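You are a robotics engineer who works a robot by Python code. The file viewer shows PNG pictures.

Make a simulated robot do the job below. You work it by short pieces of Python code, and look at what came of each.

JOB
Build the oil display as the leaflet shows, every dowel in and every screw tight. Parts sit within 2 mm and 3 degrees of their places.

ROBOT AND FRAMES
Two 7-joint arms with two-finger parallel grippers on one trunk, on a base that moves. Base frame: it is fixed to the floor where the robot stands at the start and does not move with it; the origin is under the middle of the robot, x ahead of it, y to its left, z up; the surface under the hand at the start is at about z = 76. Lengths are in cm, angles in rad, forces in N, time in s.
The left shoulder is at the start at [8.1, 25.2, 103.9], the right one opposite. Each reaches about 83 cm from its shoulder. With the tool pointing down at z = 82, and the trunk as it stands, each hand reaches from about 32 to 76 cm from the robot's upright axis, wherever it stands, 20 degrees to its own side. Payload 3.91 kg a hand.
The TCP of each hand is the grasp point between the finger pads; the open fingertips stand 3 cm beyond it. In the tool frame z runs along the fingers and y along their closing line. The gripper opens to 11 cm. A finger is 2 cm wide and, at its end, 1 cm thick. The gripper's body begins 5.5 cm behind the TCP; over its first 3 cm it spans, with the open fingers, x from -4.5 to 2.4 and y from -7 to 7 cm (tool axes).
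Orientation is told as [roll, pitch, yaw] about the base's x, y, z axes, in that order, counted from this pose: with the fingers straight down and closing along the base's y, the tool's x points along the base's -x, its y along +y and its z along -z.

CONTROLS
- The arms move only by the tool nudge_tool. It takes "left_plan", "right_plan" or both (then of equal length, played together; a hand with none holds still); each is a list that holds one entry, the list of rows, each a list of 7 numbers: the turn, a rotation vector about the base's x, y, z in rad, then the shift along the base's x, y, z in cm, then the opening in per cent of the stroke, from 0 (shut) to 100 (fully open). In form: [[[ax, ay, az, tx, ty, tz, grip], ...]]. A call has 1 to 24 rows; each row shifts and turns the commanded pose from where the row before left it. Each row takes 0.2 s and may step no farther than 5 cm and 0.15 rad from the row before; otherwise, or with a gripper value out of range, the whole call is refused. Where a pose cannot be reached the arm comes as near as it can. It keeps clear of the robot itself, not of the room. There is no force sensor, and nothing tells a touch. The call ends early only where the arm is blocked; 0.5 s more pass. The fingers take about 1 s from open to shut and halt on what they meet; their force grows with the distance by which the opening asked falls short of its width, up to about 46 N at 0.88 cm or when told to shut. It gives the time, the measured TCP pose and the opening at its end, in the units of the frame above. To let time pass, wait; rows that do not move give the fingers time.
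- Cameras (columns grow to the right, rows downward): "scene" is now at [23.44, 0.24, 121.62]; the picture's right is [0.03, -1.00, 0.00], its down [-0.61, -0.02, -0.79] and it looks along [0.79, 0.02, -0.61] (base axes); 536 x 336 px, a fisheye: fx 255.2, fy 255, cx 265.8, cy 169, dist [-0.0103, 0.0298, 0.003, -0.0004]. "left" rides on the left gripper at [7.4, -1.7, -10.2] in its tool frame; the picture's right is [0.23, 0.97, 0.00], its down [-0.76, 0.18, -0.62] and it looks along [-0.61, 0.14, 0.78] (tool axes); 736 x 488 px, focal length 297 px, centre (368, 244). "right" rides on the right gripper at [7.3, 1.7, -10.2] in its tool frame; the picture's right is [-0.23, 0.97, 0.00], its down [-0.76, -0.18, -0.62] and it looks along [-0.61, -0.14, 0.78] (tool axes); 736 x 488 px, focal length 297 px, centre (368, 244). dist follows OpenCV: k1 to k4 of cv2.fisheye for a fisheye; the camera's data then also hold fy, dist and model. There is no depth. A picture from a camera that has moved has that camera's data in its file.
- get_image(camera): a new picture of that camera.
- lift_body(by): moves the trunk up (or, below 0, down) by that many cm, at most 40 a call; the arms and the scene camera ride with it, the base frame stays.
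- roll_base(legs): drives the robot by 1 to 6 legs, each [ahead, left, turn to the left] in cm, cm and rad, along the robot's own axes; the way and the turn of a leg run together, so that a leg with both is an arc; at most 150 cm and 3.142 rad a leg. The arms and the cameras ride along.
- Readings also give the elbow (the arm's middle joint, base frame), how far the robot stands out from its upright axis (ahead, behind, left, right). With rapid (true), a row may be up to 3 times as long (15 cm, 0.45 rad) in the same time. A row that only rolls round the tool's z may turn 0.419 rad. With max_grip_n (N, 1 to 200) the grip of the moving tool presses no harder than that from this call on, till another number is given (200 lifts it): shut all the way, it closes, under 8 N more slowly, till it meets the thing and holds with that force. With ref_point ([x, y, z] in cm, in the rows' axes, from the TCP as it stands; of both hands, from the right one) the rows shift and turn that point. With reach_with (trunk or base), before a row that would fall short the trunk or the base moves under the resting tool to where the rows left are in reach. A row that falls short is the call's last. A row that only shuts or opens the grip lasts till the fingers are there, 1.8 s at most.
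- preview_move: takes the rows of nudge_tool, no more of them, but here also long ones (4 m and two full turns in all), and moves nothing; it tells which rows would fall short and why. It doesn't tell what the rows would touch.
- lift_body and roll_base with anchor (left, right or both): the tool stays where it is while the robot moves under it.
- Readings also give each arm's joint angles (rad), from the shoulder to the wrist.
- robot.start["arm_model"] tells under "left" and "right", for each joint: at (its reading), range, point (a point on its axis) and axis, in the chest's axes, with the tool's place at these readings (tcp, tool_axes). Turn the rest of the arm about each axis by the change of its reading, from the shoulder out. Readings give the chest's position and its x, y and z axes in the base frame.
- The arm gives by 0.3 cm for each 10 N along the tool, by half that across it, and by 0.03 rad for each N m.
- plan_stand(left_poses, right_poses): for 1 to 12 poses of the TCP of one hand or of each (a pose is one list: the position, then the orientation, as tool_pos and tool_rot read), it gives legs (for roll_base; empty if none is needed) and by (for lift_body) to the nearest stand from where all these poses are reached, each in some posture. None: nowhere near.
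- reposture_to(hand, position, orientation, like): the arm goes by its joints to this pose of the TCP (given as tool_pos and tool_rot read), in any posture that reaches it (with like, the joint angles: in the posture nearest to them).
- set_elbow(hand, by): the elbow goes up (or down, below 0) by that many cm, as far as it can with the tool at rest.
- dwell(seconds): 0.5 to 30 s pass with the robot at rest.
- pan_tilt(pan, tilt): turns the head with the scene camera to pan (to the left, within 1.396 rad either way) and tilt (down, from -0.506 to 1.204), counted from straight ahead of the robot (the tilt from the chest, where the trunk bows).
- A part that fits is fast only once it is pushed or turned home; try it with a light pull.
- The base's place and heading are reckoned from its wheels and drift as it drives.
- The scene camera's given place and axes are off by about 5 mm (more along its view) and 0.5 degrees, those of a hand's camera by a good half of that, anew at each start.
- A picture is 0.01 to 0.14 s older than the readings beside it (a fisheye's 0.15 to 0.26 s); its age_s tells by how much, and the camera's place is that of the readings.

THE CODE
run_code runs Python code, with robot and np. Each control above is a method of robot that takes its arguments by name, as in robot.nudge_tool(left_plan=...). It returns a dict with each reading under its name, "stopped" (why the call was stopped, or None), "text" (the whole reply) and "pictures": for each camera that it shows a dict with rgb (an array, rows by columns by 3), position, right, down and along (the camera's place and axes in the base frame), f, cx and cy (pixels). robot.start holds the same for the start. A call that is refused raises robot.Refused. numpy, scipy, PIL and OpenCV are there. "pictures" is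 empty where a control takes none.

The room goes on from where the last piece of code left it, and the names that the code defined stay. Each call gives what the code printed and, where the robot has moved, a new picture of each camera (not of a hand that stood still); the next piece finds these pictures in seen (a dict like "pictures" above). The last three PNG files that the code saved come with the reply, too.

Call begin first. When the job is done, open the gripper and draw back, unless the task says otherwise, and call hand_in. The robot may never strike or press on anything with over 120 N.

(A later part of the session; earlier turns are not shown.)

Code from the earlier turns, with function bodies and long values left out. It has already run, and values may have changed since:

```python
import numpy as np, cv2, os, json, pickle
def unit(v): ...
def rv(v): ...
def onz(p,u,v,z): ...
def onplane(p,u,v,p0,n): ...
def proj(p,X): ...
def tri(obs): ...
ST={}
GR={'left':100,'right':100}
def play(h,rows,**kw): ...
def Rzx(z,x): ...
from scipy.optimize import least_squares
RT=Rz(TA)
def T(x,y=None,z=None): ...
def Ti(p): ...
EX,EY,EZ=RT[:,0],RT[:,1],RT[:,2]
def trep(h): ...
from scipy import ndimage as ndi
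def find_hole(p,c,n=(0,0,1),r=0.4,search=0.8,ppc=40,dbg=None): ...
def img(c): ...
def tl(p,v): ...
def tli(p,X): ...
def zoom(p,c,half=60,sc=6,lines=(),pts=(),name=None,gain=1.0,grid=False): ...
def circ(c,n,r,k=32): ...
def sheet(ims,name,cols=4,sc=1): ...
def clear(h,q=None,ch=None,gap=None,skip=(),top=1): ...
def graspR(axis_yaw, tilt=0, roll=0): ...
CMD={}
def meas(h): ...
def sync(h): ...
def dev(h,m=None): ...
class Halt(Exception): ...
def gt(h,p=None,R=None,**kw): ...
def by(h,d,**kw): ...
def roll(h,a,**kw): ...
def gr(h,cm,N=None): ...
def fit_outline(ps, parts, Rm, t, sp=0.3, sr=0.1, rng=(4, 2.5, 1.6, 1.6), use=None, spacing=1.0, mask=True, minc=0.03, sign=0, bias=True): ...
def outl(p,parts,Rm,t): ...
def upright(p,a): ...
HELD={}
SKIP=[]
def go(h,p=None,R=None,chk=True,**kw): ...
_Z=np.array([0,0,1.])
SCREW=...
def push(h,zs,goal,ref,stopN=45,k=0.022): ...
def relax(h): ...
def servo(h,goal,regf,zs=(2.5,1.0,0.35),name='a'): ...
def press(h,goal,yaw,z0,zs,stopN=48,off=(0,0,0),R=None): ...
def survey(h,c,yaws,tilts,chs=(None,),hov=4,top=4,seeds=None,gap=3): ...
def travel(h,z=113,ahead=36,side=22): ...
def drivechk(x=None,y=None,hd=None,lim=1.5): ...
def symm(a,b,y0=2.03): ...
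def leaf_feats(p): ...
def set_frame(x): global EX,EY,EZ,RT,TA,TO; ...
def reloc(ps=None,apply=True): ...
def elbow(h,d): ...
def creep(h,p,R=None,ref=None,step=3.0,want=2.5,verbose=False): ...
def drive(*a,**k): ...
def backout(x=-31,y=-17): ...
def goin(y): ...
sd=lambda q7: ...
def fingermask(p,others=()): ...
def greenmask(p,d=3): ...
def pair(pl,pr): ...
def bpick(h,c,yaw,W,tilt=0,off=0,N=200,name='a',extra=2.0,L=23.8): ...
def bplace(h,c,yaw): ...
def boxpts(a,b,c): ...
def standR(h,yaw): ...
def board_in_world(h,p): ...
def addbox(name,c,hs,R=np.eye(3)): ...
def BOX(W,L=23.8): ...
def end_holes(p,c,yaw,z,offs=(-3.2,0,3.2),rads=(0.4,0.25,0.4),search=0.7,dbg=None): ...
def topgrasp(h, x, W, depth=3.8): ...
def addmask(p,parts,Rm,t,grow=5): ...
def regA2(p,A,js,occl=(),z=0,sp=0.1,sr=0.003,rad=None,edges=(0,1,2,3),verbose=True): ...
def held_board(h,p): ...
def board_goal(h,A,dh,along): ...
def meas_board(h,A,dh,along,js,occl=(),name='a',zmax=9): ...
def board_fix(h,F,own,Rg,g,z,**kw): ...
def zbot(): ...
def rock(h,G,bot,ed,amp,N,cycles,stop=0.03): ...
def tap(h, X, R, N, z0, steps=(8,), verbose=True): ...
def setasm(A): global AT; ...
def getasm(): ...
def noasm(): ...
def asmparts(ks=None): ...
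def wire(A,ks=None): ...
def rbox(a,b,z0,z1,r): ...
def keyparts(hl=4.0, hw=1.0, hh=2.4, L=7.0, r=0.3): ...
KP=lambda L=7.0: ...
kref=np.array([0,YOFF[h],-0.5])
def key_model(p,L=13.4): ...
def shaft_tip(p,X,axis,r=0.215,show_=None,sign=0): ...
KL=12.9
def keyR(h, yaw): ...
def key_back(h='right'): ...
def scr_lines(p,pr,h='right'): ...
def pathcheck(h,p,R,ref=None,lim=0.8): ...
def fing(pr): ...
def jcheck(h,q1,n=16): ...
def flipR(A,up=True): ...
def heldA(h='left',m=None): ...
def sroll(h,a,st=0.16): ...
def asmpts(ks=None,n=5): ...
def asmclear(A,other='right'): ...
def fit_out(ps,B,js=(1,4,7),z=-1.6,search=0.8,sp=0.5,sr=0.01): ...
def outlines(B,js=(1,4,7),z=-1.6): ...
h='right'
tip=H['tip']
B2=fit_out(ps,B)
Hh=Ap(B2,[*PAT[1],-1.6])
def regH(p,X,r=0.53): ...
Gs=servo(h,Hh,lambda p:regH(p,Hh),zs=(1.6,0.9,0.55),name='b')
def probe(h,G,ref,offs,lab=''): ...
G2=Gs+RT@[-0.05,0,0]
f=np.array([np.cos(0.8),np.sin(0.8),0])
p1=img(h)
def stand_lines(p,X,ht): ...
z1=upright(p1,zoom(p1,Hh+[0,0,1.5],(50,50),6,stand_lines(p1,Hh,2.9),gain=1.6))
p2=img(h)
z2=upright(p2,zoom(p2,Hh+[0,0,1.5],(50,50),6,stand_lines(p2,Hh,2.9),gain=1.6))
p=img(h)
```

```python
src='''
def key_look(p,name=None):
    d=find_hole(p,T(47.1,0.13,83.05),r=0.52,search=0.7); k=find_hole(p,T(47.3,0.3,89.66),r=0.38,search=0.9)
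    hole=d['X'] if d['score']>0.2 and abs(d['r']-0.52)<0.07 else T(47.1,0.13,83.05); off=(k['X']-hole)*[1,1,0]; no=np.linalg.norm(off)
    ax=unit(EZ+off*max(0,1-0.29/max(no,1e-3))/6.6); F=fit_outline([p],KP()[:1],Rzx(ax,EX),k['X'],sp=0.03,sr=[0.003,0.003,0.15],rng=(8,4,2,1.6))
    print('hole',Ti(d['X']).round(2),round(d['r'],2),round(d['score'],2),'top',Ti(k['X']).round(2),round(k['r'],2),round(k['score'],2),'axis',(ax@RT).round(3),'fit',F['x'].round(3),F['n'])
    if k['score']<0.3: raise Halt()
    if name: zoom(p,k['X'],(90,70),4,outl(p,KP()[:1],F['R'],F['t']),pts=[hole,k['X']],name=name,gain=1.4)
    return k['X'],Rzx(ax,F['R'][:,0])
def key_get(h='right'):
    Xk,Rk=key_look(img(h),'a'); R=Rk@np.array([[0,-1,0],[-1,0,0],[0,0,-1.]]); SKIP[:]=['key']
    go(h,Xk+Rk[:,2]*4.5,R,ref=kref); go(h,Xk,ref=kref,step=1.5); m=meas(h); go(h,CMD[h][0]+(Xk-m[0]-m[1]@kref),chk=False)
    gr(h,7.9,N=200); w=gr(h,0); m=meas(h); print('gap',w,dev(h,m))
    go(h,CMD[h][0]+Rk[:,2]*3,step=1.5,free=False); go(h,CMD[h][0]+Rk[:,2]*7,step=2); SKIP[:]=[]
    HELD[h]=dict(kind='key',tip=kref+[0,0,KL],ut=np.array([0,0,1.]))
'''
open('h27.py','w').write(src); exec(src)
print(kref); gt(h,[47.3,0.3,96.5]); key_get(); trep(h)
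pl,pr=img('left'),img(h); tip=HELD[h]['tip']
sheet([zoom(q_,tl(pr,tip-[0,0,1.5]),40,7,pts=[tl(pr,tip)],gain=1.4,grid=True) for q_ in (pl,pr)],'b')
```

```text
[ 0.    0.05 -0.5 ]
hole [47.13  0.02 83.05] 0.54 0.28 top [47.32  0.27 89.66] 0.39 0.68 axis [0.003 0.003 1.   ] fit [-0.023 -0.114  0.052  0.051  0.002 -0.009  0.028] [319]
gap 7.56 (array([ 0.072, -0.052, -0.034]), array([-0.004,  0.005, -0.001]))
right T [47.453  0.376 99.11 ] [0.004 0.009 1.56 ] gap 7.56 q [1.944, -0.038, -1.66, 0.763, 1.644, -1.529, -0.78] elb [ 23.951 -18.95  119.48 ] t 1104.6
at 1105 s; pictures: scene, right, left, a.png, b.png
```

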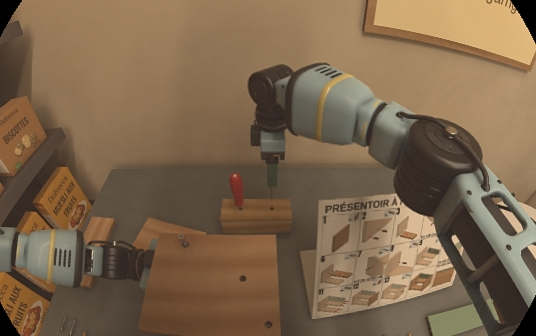

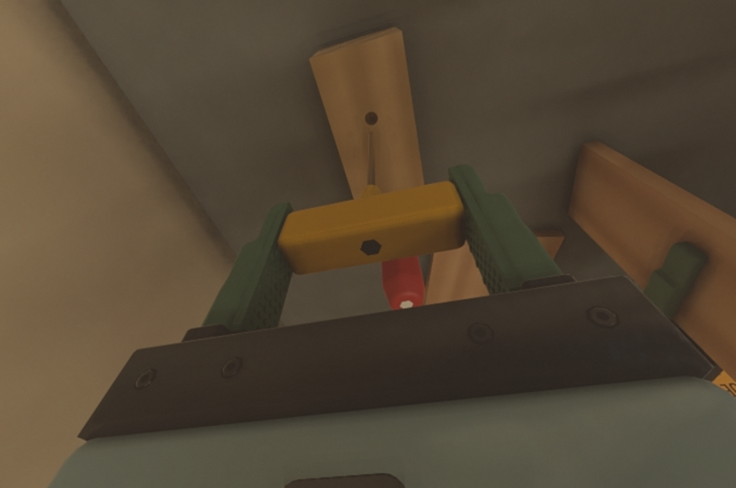

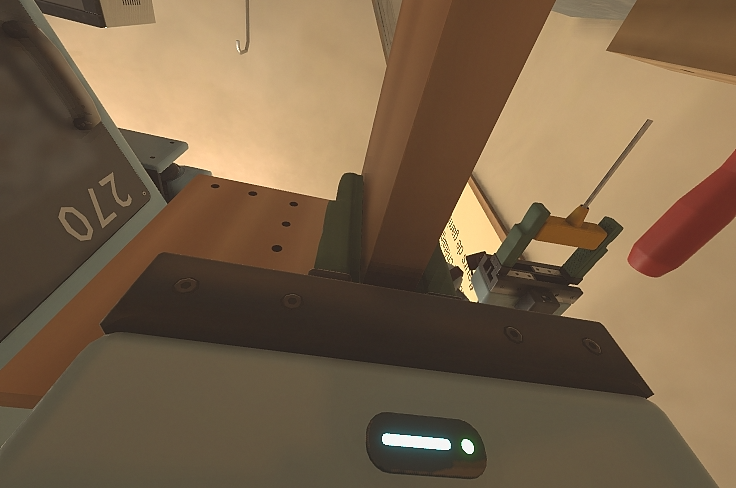

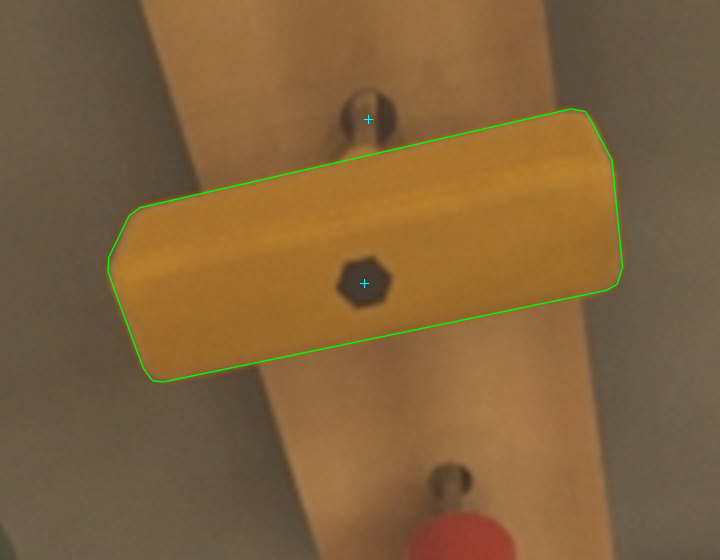

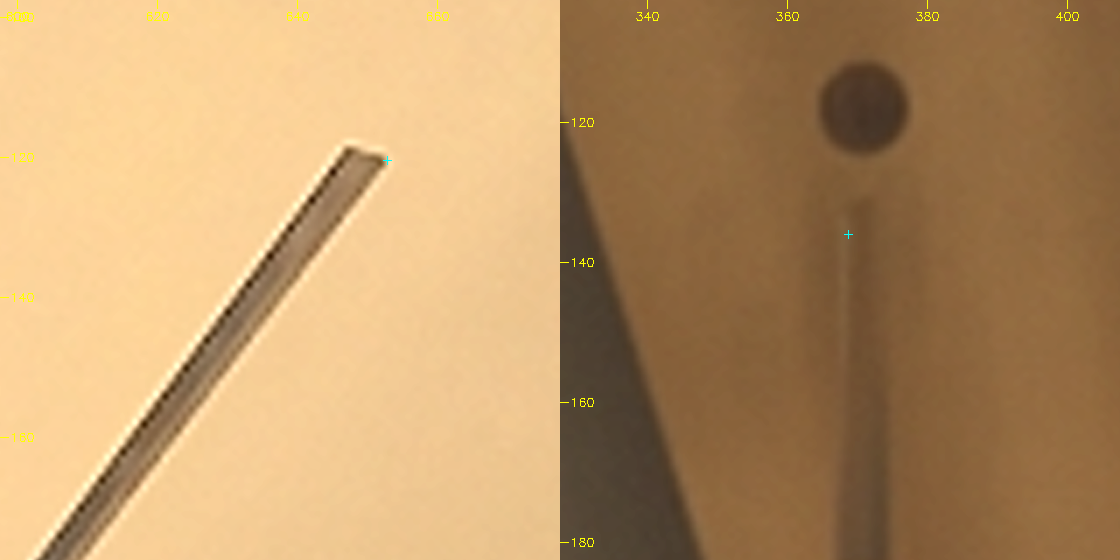

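```python
src='''
def key_cal(h='right',o='left',angs=(0,1.5,1.5,-4.5),zt=12.45,name='b'):
    obs=[];sh=[];tip=HELD[h]['tip'].copy()
    for a in angs:
        if a: roll(h,a)
        pl,pr=pair(img(o),img(h)); uv=shaft_tip(pl,tl(pr,tip),-pr['tR'][:,2],show_=sh); obs.append((pl,pr,uv))
    f=least_squares(lambda x:np.r_[np.concatenate([proj(pl,tl(pr,x[:3]))+x[3:5]-uv for pl,pr,uv in obs])/0.4,(x[2]-zt)/0.1,x[3:5]/3],np.r_[tip,0,0])
    k=find_hole(pr,tl(pr,kref),pr['tR'][:,2],r=0.38,search=0.6); topc=tli(pr,k['X'])
    print('tip',f.x.round(3),'res',(f.fun[:-3]*0.4).round(2),'top',topc.round(3),round(k['r'],3))
    HELD[h].update(tip=f.x[:3],ut=unit(f.x[:3]-topc),top=topc)
    if name: sheet(sh,name)
'''
open('h27.py','a').write(src); exec(src)
gt(h,[44,0.5,102],graspR(1.57)); print(clear(h,top=3),ST['right_joint angles'])
q=np.array(ST['right_joint angles'])
print([clear(h,q+[0,0,0,0,0,0,a])[:2] for a in (-1.5,0,1.5,3)])
key_cal(); roll(h,1.5); print(HELD[h])
```

```text
[(7.6, 'red', 'finger'), (8.7, 'leaflet', 'body'), (9.1, 'key', 'finger')] [1.991, 0.077, -1.627, 1.049, 1.651, -1.559, -0.618]
[(4.9, 'red'), (7.6, 'red'), (5.1, 'red'), (7.1, 'red')]
tip [ 0.19   0.199 12.45   1.168  0.388] res [ 1.29  0.06 -1.04 -0.45  0.77  0.87 -1.05 -0.49] top [ 0.017  0.032 -0.5  ] 0.397
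{'kind': 'key', 'tip': array([ 0.19 ,  0.199, 12.45 ]), 'ut': array([0.013, 0.013, 1.   ]), 'top': array([ 0.017,  0.032, -0.5  ])}
at 1113 s; pictures: scene, right, left, b.png
```

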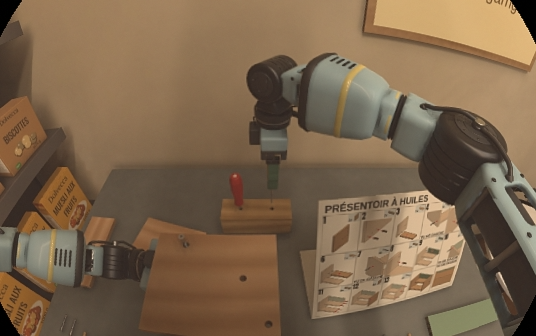

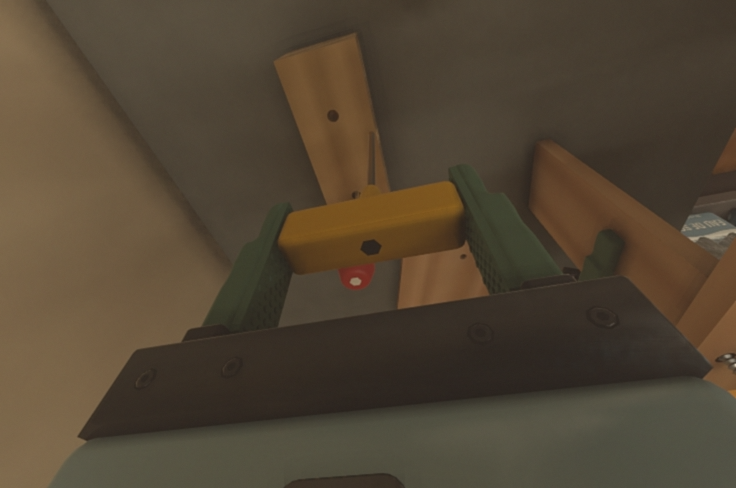

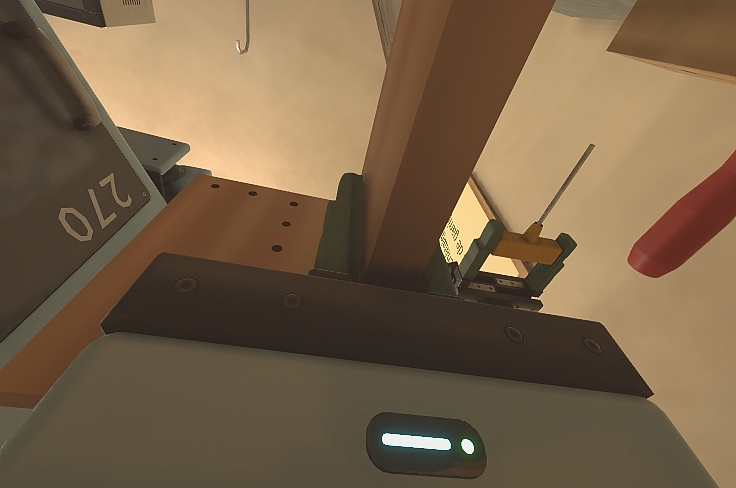

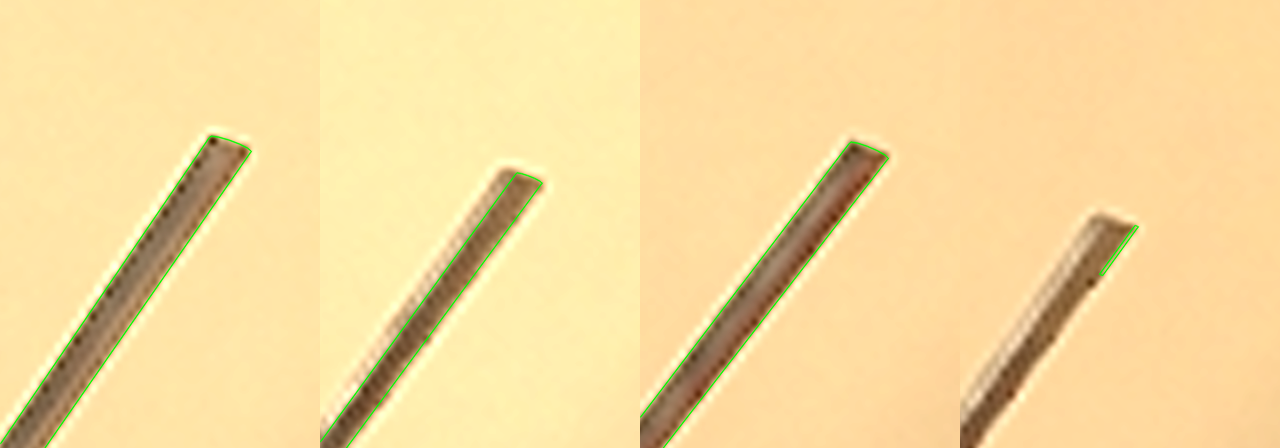

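```python
src='''
def shaft_tip(p,X,axis,r=0.215,show_=None,sign=0):
    Rm=Rzx(axis,X-p['position']); P=[np.vstack([circ([0,0,0],_Z,r,12),circ([0,0,7],_Z,r,12)])]
    # coarse search first: darkest or most unlike band
    g=p['rgb'].astype(np.float32); best=(-1,0)
    for s_ in np.arange(-0.6,0.61,0.04):
        v=[]
        for o in (-0.42,-0.12,0,0.12,0.42):
            uv=proj(p,X+Rm[:,1]*(s_+o)+np.outer(np.linspace(0.5,3,12),axis)); v.append([ndi.map_coordinates(g[...,c],[uv[:,1],uv[:,0]],order=1).mean() for c in range(3)])
        v=np.array(v); sc=np.linalg.norm(v[1:4]-(v[0]+v[4])/2,axis=1).sum()-np.linalg.norm(v[0]-v[4])*1.5
        if sc>best[0]: best=(sc,s_)
    F=fit_outline([p],P,Rm,X+Rm[:,1]*best[1],sp=[0.005,0.3,0.3],sr=[0.01,0.002,0.002],spacing=0.7,rng=(2.0,1.5,1.5),use=lambda k,X:X[2]<4,bias=False,minc=0.012,sign=sign)
    if show_ is not None: show_.append(zoom(p,F['t']+axis*1.0,(20,28),8,outl(p,P,F['R'],F['t']),gain=1.4))
    return proj(p,F['t'])
'''
open('h27.py','a').write(src); exec(src)
key_cal(); roll(h,1.5); gt(h,[40,0.5,104]); pr=img(h); tip=HELD[h]['tip']; sh=[]
uv=shaft_tip(pr,tl(pr,tip),-pr['tR']@HELD[h]['ut'],show_=sh); print(tli(pr,onplane(pr,*uv,tl(pr,tip),pr['tR'][:,2])))
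sheet(sh+[zoom(pr,tl(pr,tip-[0,0,1]),(20,28),8,pts=[tl(pr,tip)],gain=1.8)],'a')
```

```text
tip [-0.027  0.305 12.446  0.53   0.244] res [ 0.42 -0.61 -0.27  0.14  0.35 -0.24 -0.51  0.71] top [ 0.017  0.032 -0.5  ] 0.397
[ 0.039 -0.261 12.446]
at 1121 s; pictures: scene, right, left, b.png, a.png
```

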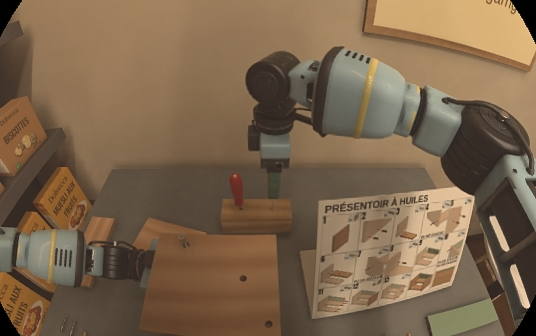

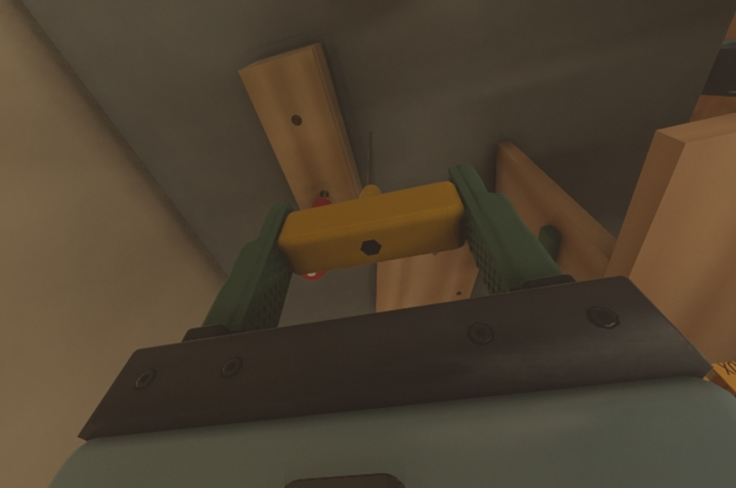

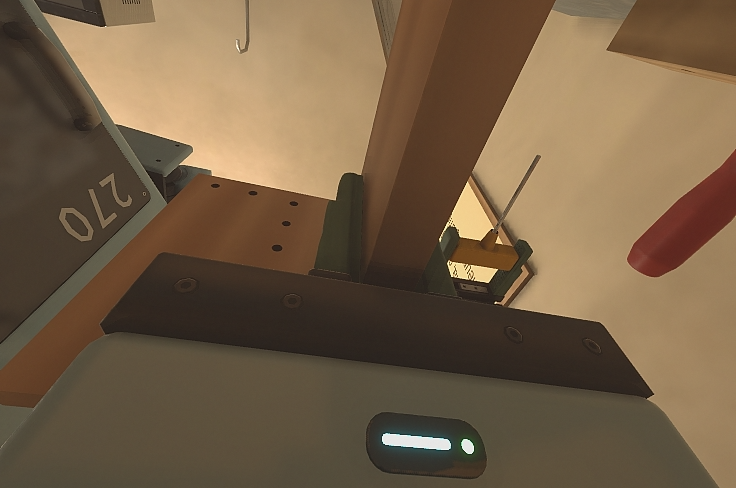

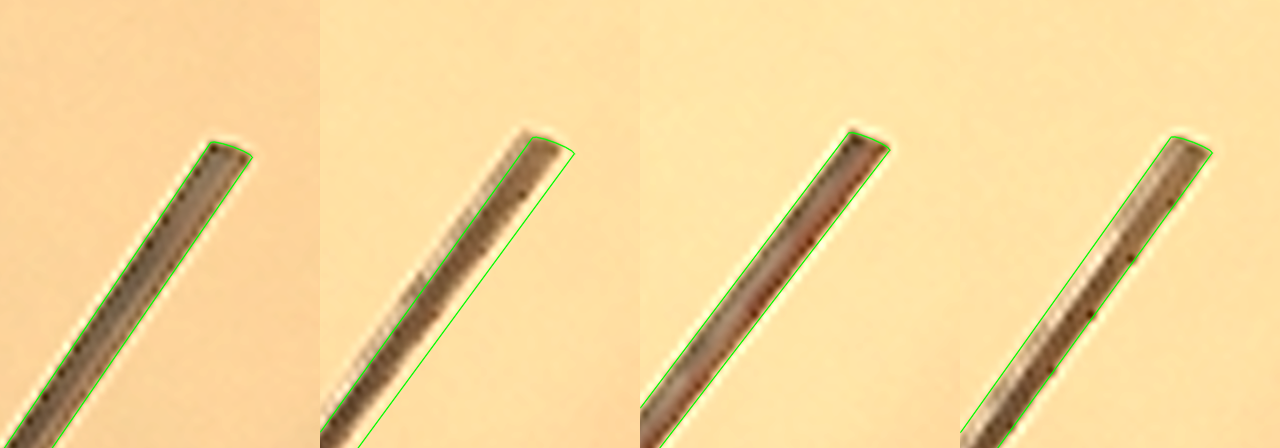

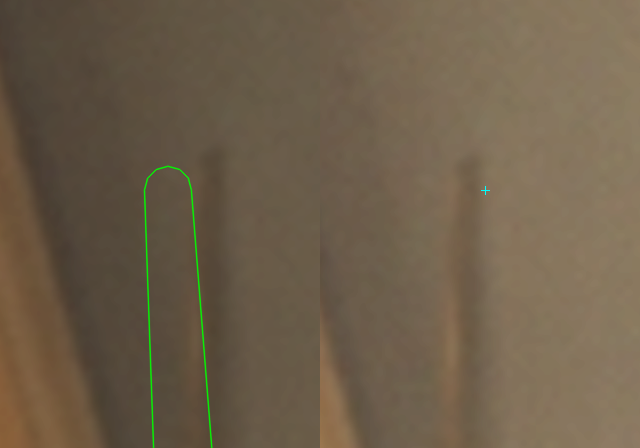

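```python
gt(h,[44,0.5,102],graspR(1.57)); S=np.pi/3
key_cal(angs=(0,S,S,S,-4*S,-S)); roll(h,2*S); pr=img(h); tip=HELD[h]['tip']
zoom(pr,tl(pr,tip-[0,0,1]),(30,34),8,pts=[tl(pr,tip)],gain=1.8,name='a')
```

```text
tip [ 0.082  0.257 12.457  0.038 -0.203] res [-0.1   0.24 -0.16 -0.11  0.09  0.43 -0.01 -0.37  0.29 -0.16 -0.1  -0.04] top [ 0.015  0.032 -0.5  ] 0.397
at 1130 s; pictures: scene, right, b.png, a.png
```

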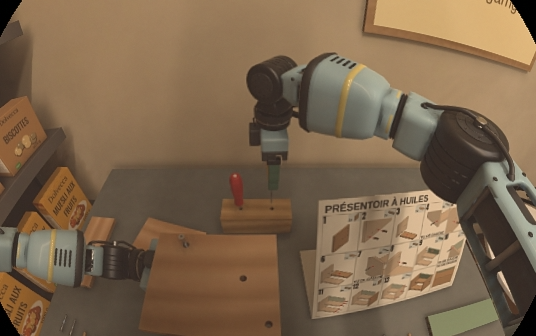

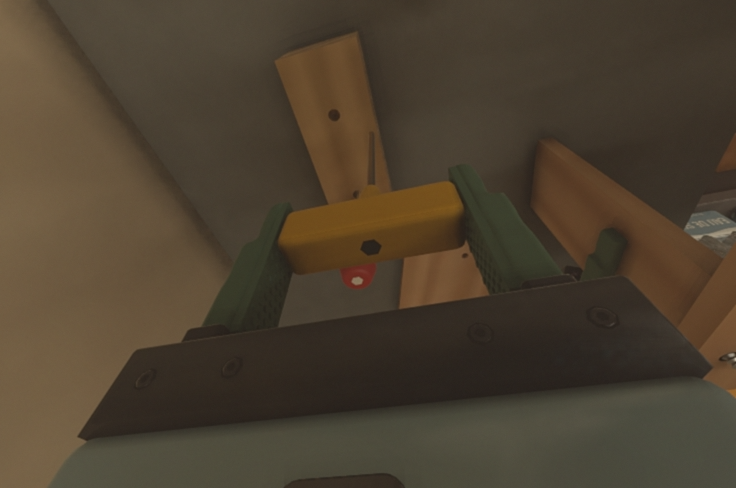

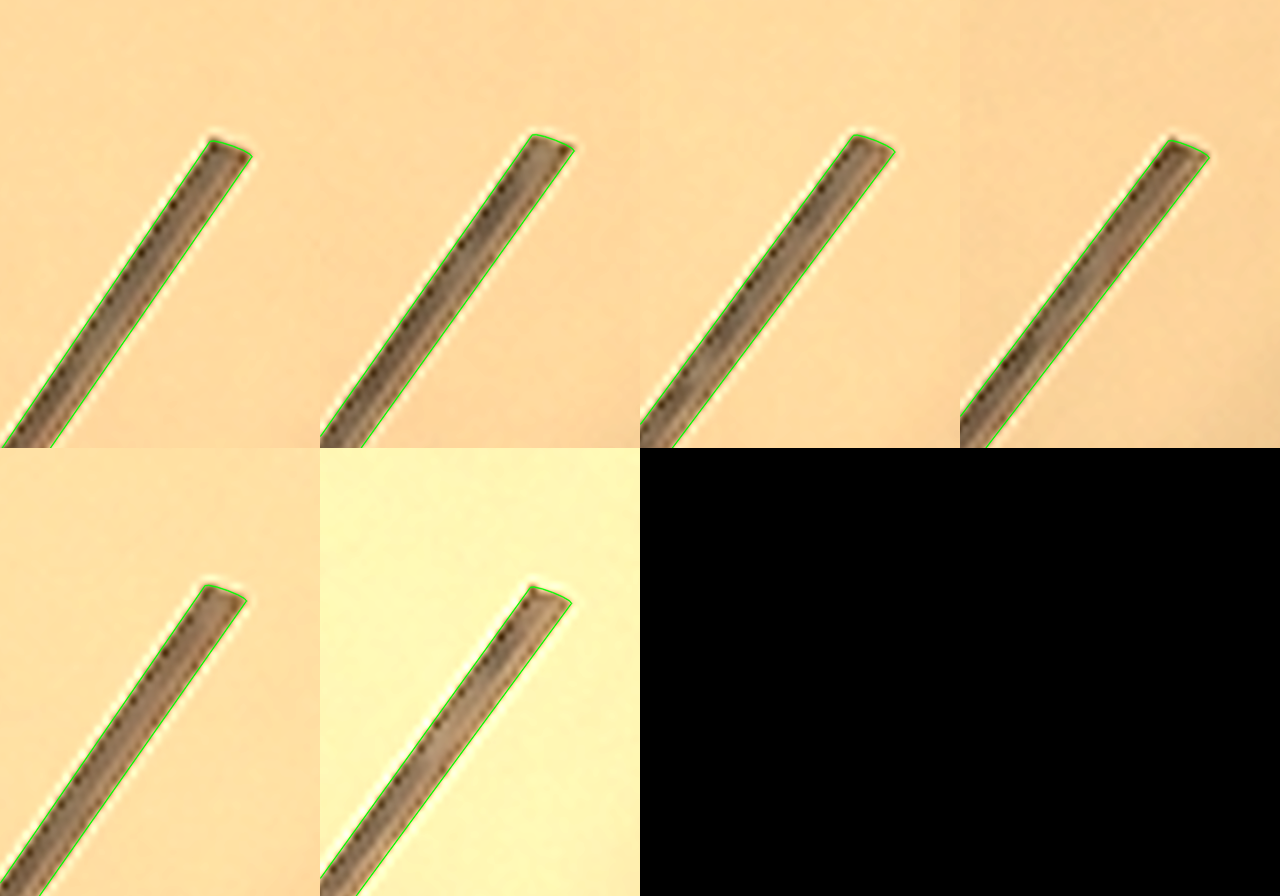

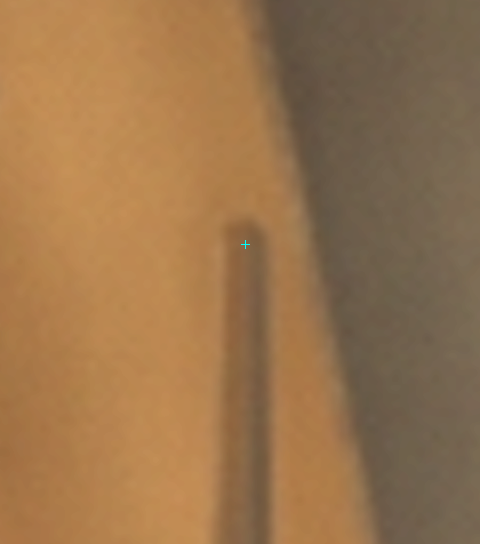

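```python
src='''
def kturn(h,a,dz=0,st=0.15,chk=True,rapid=False):
    # turn the held key about its own (upright) axis, a>0 clockwise from above; dz up
    tip=HELD[h]['tip']; X=CMD[h][0]+CMD[h][1]@tip; p0,Rc=CMD[h]; n=max(1,int(np.ceil(abs(a)/st-1e-9))); dr=-EZ*a
    P=[X+EZ*dz*i/n-rv(dr*i/n)@Rc@tip for i in range(n+1)]
    rows=[[float(x) for x in list(dr/n)+list(P[i+1]-P[i])]+[float(GR[h])] for i in range(n)]
    r=play(h,rows,**({'rapid':True} if st>0.15 else {})); CMD[h]=(P[-1],rv(dr)@Rc)
    if r.get('stopped') or 'short' in r['text']: print(r['text'][:400]); trep(h); sync(h); raise Halt()
def q7(h): return ST[h+'_joint angles'][6]
def ktip(h,m=None):
    m=m or meas(h); return m[0]+m[1]@HELD[h]['tip']
HEAD=[np.vstack([circ([0,0,-0.25],_Z,0.35,24),circ([0,0,-0.05],_Z,0.5,24),circ([0,0,0],_Z,0.5,24)])]
'''
open('h27.py','a').write(src); exec(src)
tip=HELD[h]['tip']; S0=Hh+[0,0,2.9]
gt(h,[42,2,110],keyR(h,1.57),ref=tip); go(h,S0+[0,0,4],ref=tip); trep(h); ps=[img(h)]
go(h,S0+[0,0,2],ref=tip); ps.append(img(h))
kturn(h,-1.3); ps.append(img(h)); kturn(h,-2.65-q7(h)); ps.append(img(h)); trep(h)
sheet([zoom(p,S0,(25,30),7,[circ(S0,EZ,0.5),circ(Hh,EZ,0.53)],pts=[tl(p,tip)],gain=1.8) for p in ps],'a')
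```

```text
right T [ 24.559  15.008 121.03 ] [-0.015 -0.001  1.571] gap 7.56 q [2.332, -0.166, -1.405, 1.304, 1.929, -1.758, -0.052] elb [ 19.969 -14.724 133.36 ] t 1133.7
right T [ 24.443  15.154 118.97 ] [-0.014 -0.002 -2.087] gap 7.56 q [2.236, -0.171, -1.365, 1.319, 1.862, -1.784, -2.658] elb [ 21.035 -14.449 130.52 ] t 1138.7
at 1139 s; pictures: scene, right, left, a.png
```

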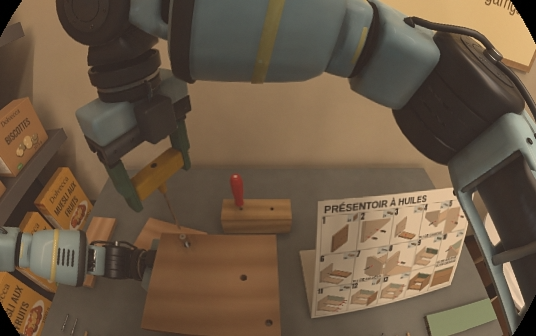

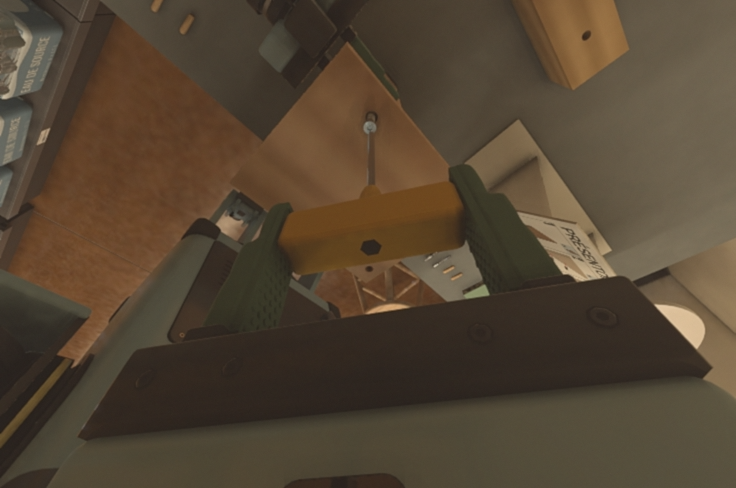

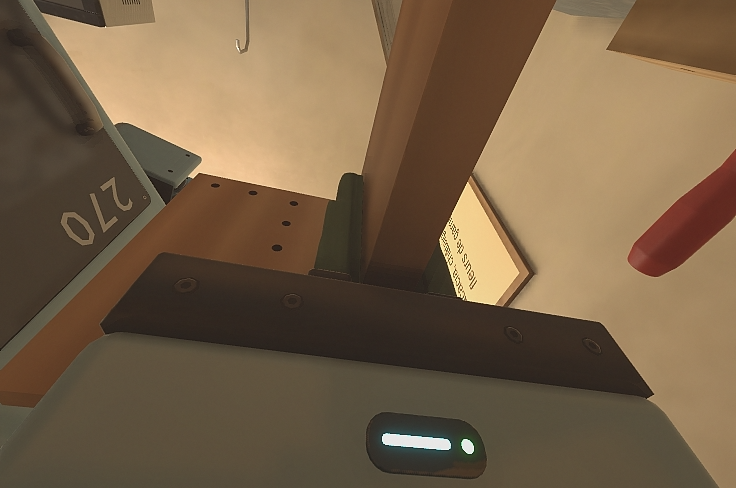

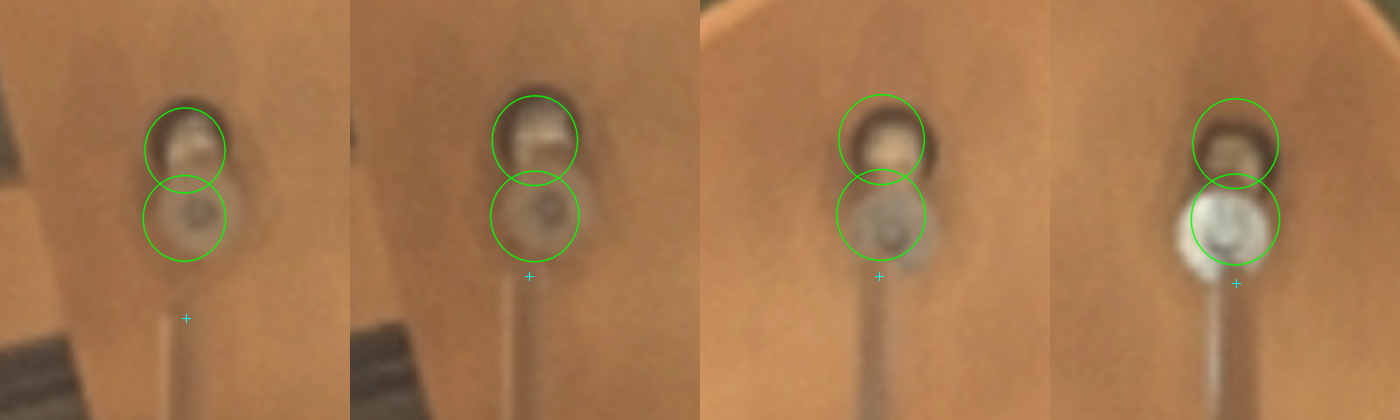

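```python
offs=[(2.1,-0.9),(2.0,-0.9),(1.4,2.3),(-1.6,1.9)]
S1,res=tri([(p,*(proj(p,S0)+o_)) for p,o_ in zip(ps,offs)]); print(Ti(S1),Ti(S0),res)
for p,o_ in zip(ps,offs): print(Ti(onz(p,*(proj(p,S0)+o_),S0[2])).round(2))
Sx=np.mean([onz(p,*(proj(p,S0)+o_),S0[2]) for p,o_ in zip(ps[1:],offs[1:])],0); SKIP[:]=['screw','A','s1']
def kalign(h,X,n=2):
    for i in range(n):
        e=X-ktip(h)
        if np.linalg.norm(e[:2])<0.04 and i>0: break
        go(h,CMD[h][0]+e,chk=False,free=False,step=1.0)
    return (ktip(h)-X)@RT
print(kalign(h,Sx+[0,0,0.6],3)); p1=img(h)
Gk=CMD[h][0]+CMD[h][1]@tip-[0,0,0.6]
o=push(h,[0.2,0,-0.2,-0.4,-0.6],Gk,tip,8,k=0.03); p2=img(h)
sheet([zoom(p,Sx,(25,30),8,[circ(Sx,EZ,0.5)],pts=[tl(p,tip)],gain=1.6) for p in (p1,p2)],'a')
```

```text
[ 24.341  15.139 104.549] [ 24.529  15.165 104.534] [0.12, 0.26, 0.26, 0.1]
[ 24.34  15.13 104.53]
[ 24.36  15.13 104.53]
[ 24.32  15.15 104.53]
[ 24.34  15.14 104.53]
[0.018 0.085 0.012]
  cmd 0.20 at 0.16  -1 N [-0.05 -0.03];  cmd 0.00 at 0.04  1 N [-0.14 -0.01];  cmd -0.20 at 0.05  8 N [ 0.09 -0.02];
at 1142 s; pictures: scene, right, left, a.png
```

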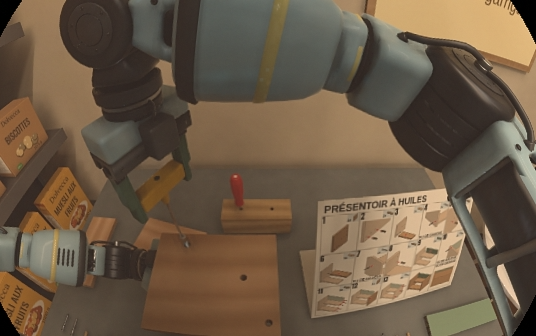

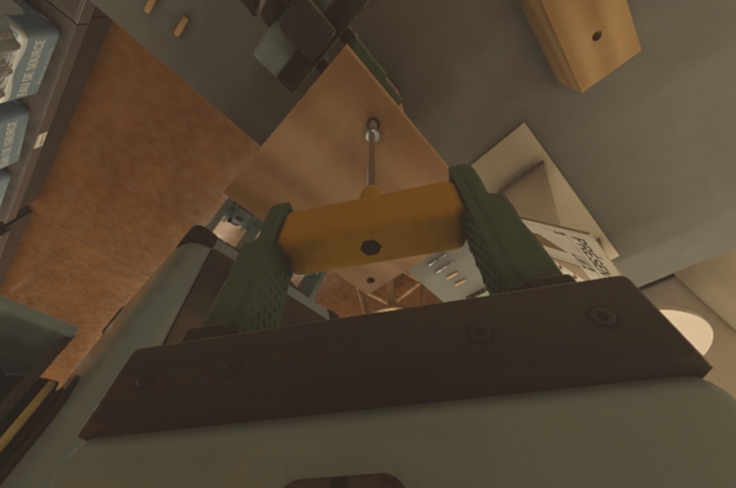

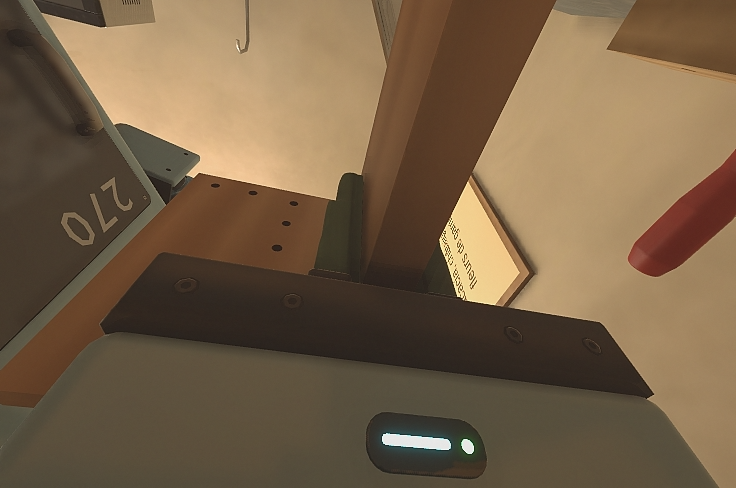

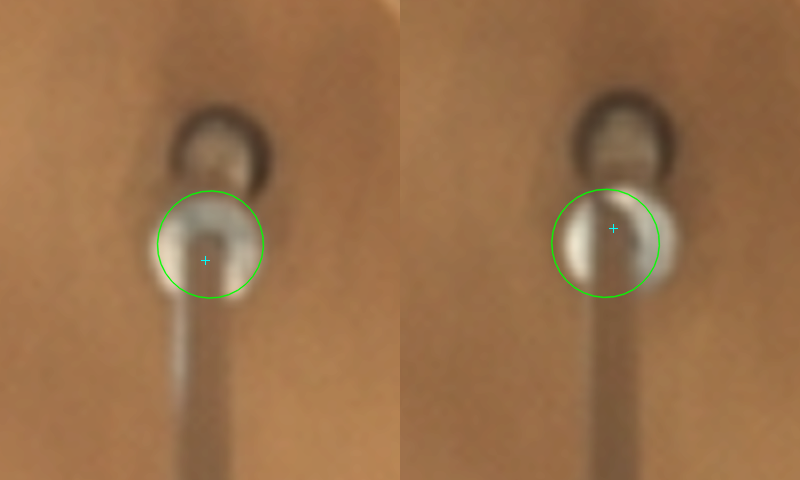

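```python
def kst(h,G):
    m=meas(h); X=(ktip(h,m)-G)@RT; c=(CMD[h][0]+CMD[h][1]@HELD[h]['tip']-G)@RT; e=dev(h,m)[1]
    return X,c,e
def kpr(h,G,lab=''):
    X,c,e=kst(h,G); print(lab,'q7 %.2f'%q7(h),'tip',X.round(2),'cmd',c.round(2),'rot',e.round(3)); return X
kpr(h,Sx)
for i in range(5): kturn(h,0.25); kpr(h,Sx)
p2=img(h); zoom(p2,Sx,(25,30),8,[circ(Sx,EZ,0.5)],pts=[tl(p2,tip)],gain=1.6,name='a')
```

```text
q7 -2.63 tip [0.17 0.08 0.08] cmd [ 0.08  0.1  -0.17] rot [ 0.001 -0.002 -0.004]
 q7 -2.40 tip [0.04 0.09 0.09] cmd [ 0.08  0.1  -0.17] rot [-0.002 -0.006  0.004]
 q7 -2.15 tip [0.01 0.16 0.1 ] cmd [ 0.08  0.1  -0.17] rot [ 0.002 -0.001  0.003]
 q7 -1.90 tip [0.06 0.19 0.01] cmd [ 0.08  0.1  -0.17] rot [ 0.002 -0.004  0.002]
 q7 -1.66 tip [0.04 0.25 0.09] cmd [ 0.08  0.1  -0.17] rot [0.003 0.    0.002]
 q7 -1.40 tip [0.08 0.21 0.03] cmd [ 0.08  0.1  -0.17] rot [ 0.005 -0.006  0.001]
at 1146 s; pictures: scene, right, left, a.png
```

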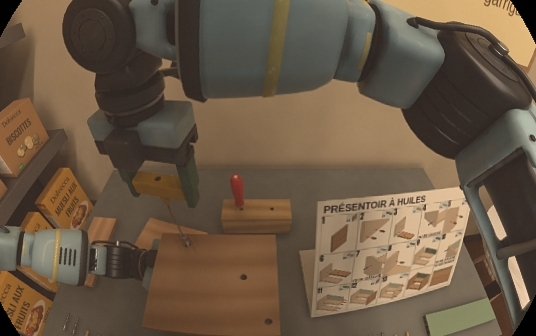

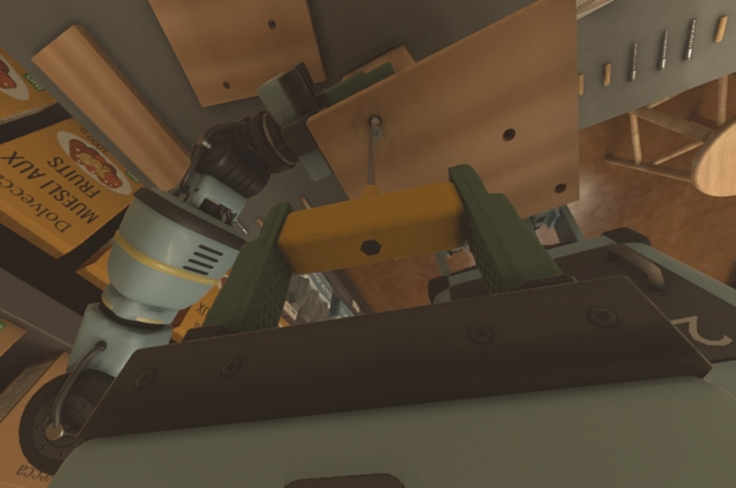

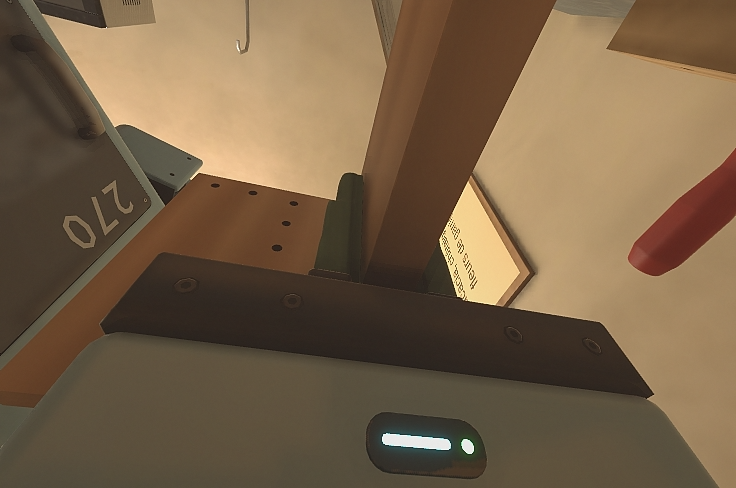

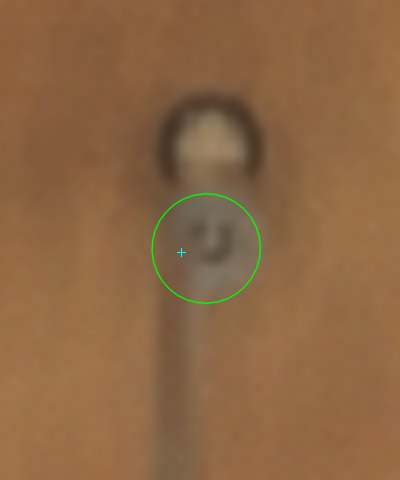

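```python
src='''
def find_head(p,X,sh=None,rng=(4,2.5,1.5,1.5)):
    Rm=Rzx(EZ,p['position']-X); P=[np.vstack([circ([0,0,-0.06],_Z,0.52,32),circ([0,0,0],_Z,0.52,32)])]
    F=fit_outline([p],P,Rm,X,sp=[0.4,0.4,0.002],sr=0.001,spacing=0.6,rng=rng,use=lambda k,Y:abs(Y[1])>0.27,minc=0.02,mask=False)
    if sh is not None: sh.append(zoom(p,X,(18,22),8,outl(p,P,F['R'],F['t']),pts=[tl(p,HELD[p['h']]['tip'])],gain=1.5))
    return F['t'],F['n'][0],F['med']
def kcentre(h,X,up=0.35,n=4,sh=None,tol=0.035):
    for i in range(n):
        p=img(h); Y,k,md=find_head(p,X,sh); e=Y+[0,0,up]-tl(p,HELD[h]['tip']); print('  head',((Y-X)@RT)[:2].round(2),k,round(md,2),'err',(e@RT).round(2))
        if np.linalg.norm(e[:2])<tol and abs(e[2])<0.15: break
        if np.linalg.norm(e[:2])>0.7: raise Halt()
        go(h,CMD[h][0]+e*[0.9,0.9,1],chk=False,free=False)
    return Y
'''
open('h27.py','a').write(src); exec(src)
by(h,[0,0,0.6],chk=False,free=False); kturn(h,-2.65-q7(h)); sh=[]
Y=kcentre(h,Sx,sh=sh); kpr(h,Y); sheet(sh,'a')
```

```text
head [ 0.13 -0.15] 47 0.11 err [ 0.12 -0.2  -0.09]
  head [ 0.11 -0.15] 50 0.11 err [-0.02 -0.03 -0.05]
  head [ 0.09 -0.14] 50 0.07 err [-0.03 -0.04 -0.06]
  head [ 0.07 -0.14] 50 0.06 err [-0.04 -0.05 -0.05]
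 q7 -2.63 tip [-0.    0.01  0.29] cmd [ 0.04 -0.05  0.18] rot [0.001 0.001 0.001]
at 1150 s; pictures: scene, right, left, a.png
```

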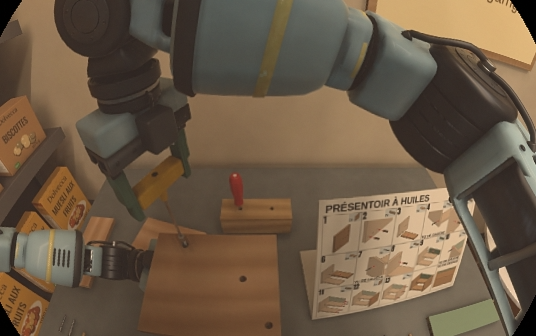

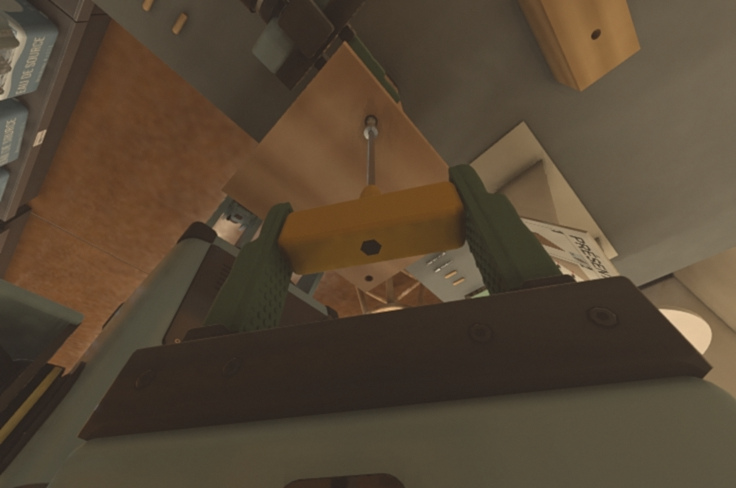

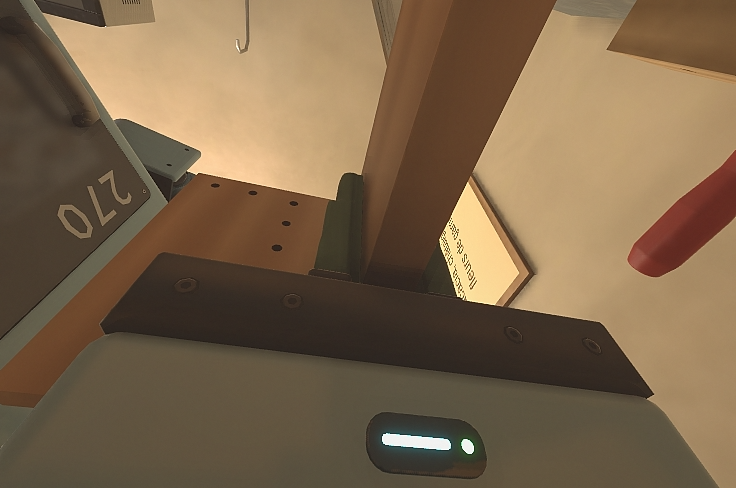

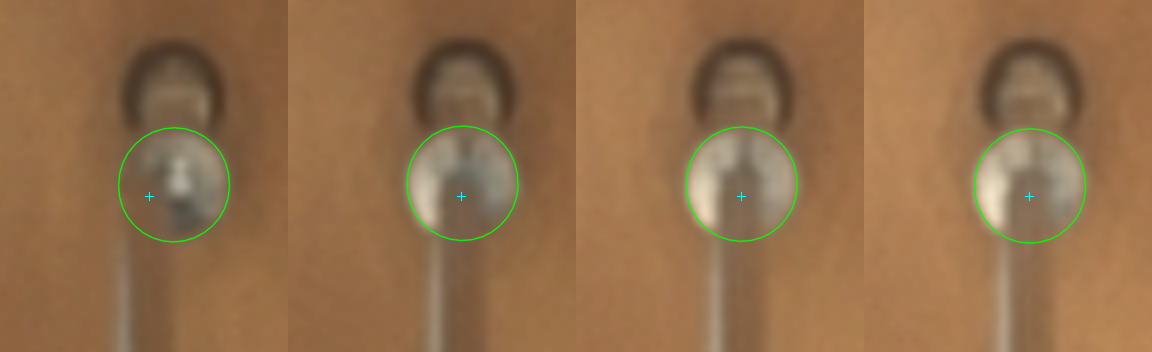

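```python
sh=[]
def ksee(h,X,sh):
    p=img(h); Y,k,md=find_head(p,X,sh); print('   seen off',((tl(p,HELD[h]['tip'])-Y)@RT).round(2))
by(h,[0,0,-0.3],chk=False,free=False); kpr(h,Y); ksee(h,Y,sh)
by(h,[0,0,-0.2],chk=False,free=False); X=kpr(h,Y); ksee(h,Y,sh)
for i in range(6):
    if X[2]<-0.15: break
    kturn(h,0.2); X=kpr(h,Y); ksee(h,Y,sh)
sheet(sh,'a')
```

```text
q7 -2.62 tip [ 0.03 -0.02 -0.12] cmd [ 0.04 -0.05 -0.12] rot [0.001 0.001 0.001]
   seen off [ 0.02 -0.02 -0.12]
 q7 -2.62 tip [ 0.02 -0.01 -0.22] cmd [ 0.04 -0.05 -0.32] rot [ 0.002  0.001 -0.   ]
   seen off [ 0.02 -0.01 -0.22]
at 1151 s; pictures: scene, right, a.png
```

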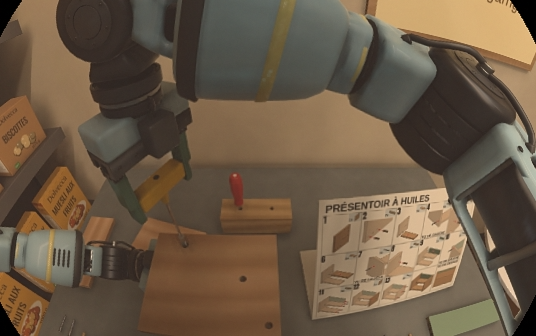

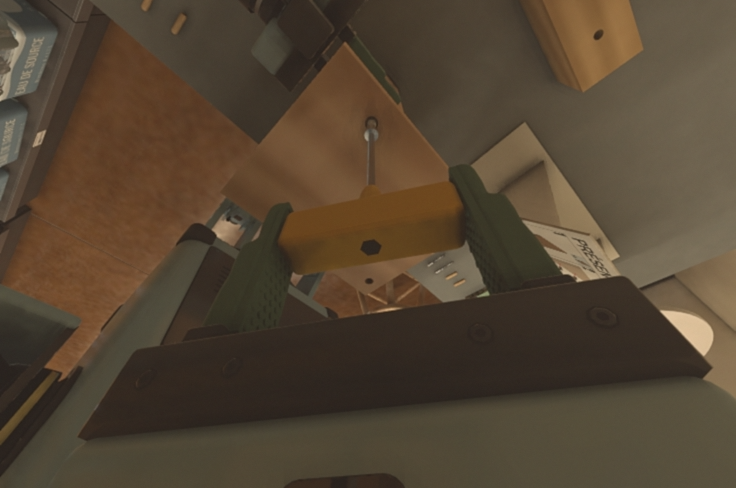

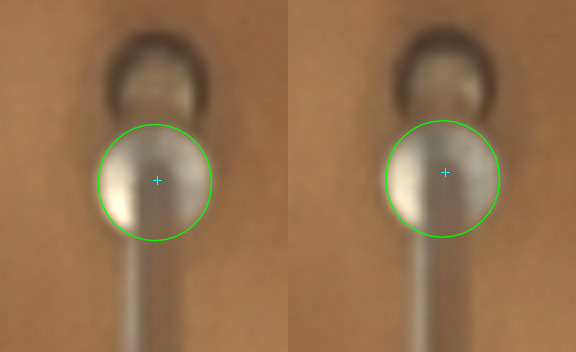

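```python
by(h,[0,0,-0.25],chk=False,free=False); kpr(h,Y); by(h,[0,0,-0.25],chk=False,free=False); kpr(h,Y)
for i in range(5):
    kturn(h,np.pi/3,-0.05); X=kpr(h,Y); print('     left',dev('left',meas('left')))
    if abs(kst(h,Y)[2][2])>0.04: break
```

```text
q7 -2.62 tip [-0.1   0.06 -0.28] cmd [ 0.04 -0.05 -0.57] rot [ 0.002 -0.    -0.   ]
 q7 -2.62 tip [-0.06 -0.03 -0.24] cmd [ 0.04 -0.05 -0.82] rot [ 0.004 -0.001 -0.002]
 q7 -1.59 tip [-0.08  0.03 -0.25] cmd [ 0.04 -0.05 -0.87] rot [-0.001 -0.001  0.004]
     left (array([-0.066, -0.105,  0.255]), array([-0.006, -0.004,  0.002]))
 q7 -0.57 tip [-0.08  0.09 -0.27] cmd [ 0.04 -0.05 -0.92] rot [0.001 0.004 0.006]
     left (array([-0.104, -0.106,  0.254]), array([-0.01 , -0.004,  0.001]))
 q7 0.43 tip [-0.06  0.1  -0.42] cmd [ 0.04 -0.05 -0.97] rot [ 0.004 -0.003  0.006]
     left (array([-0.065, -0.111,  0.242]), array([-0.008, -0.001,  0.001]))
 q7 1.43 tip [ 0.06  0.05 -0.38] cmd [ 0.04 -0.05 -1.02] rot [0.006 0.    0.006]
     left (array([-0.121, -0.06 ,  0.25 ]), array([-0.007, -0.004, -0.001]))
 q7 2.44 tip [-0.09  0.03 -0.44] cmd [ 0.04 -0.05 -1.07] rot [ 0.005 -0.004  0.01 ]
     left (array([-0.153, -0.06 ,  0.254]), array([-0.008, -0.006, -0.001]))
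at 1161 s; pictures: scene, right, left
```

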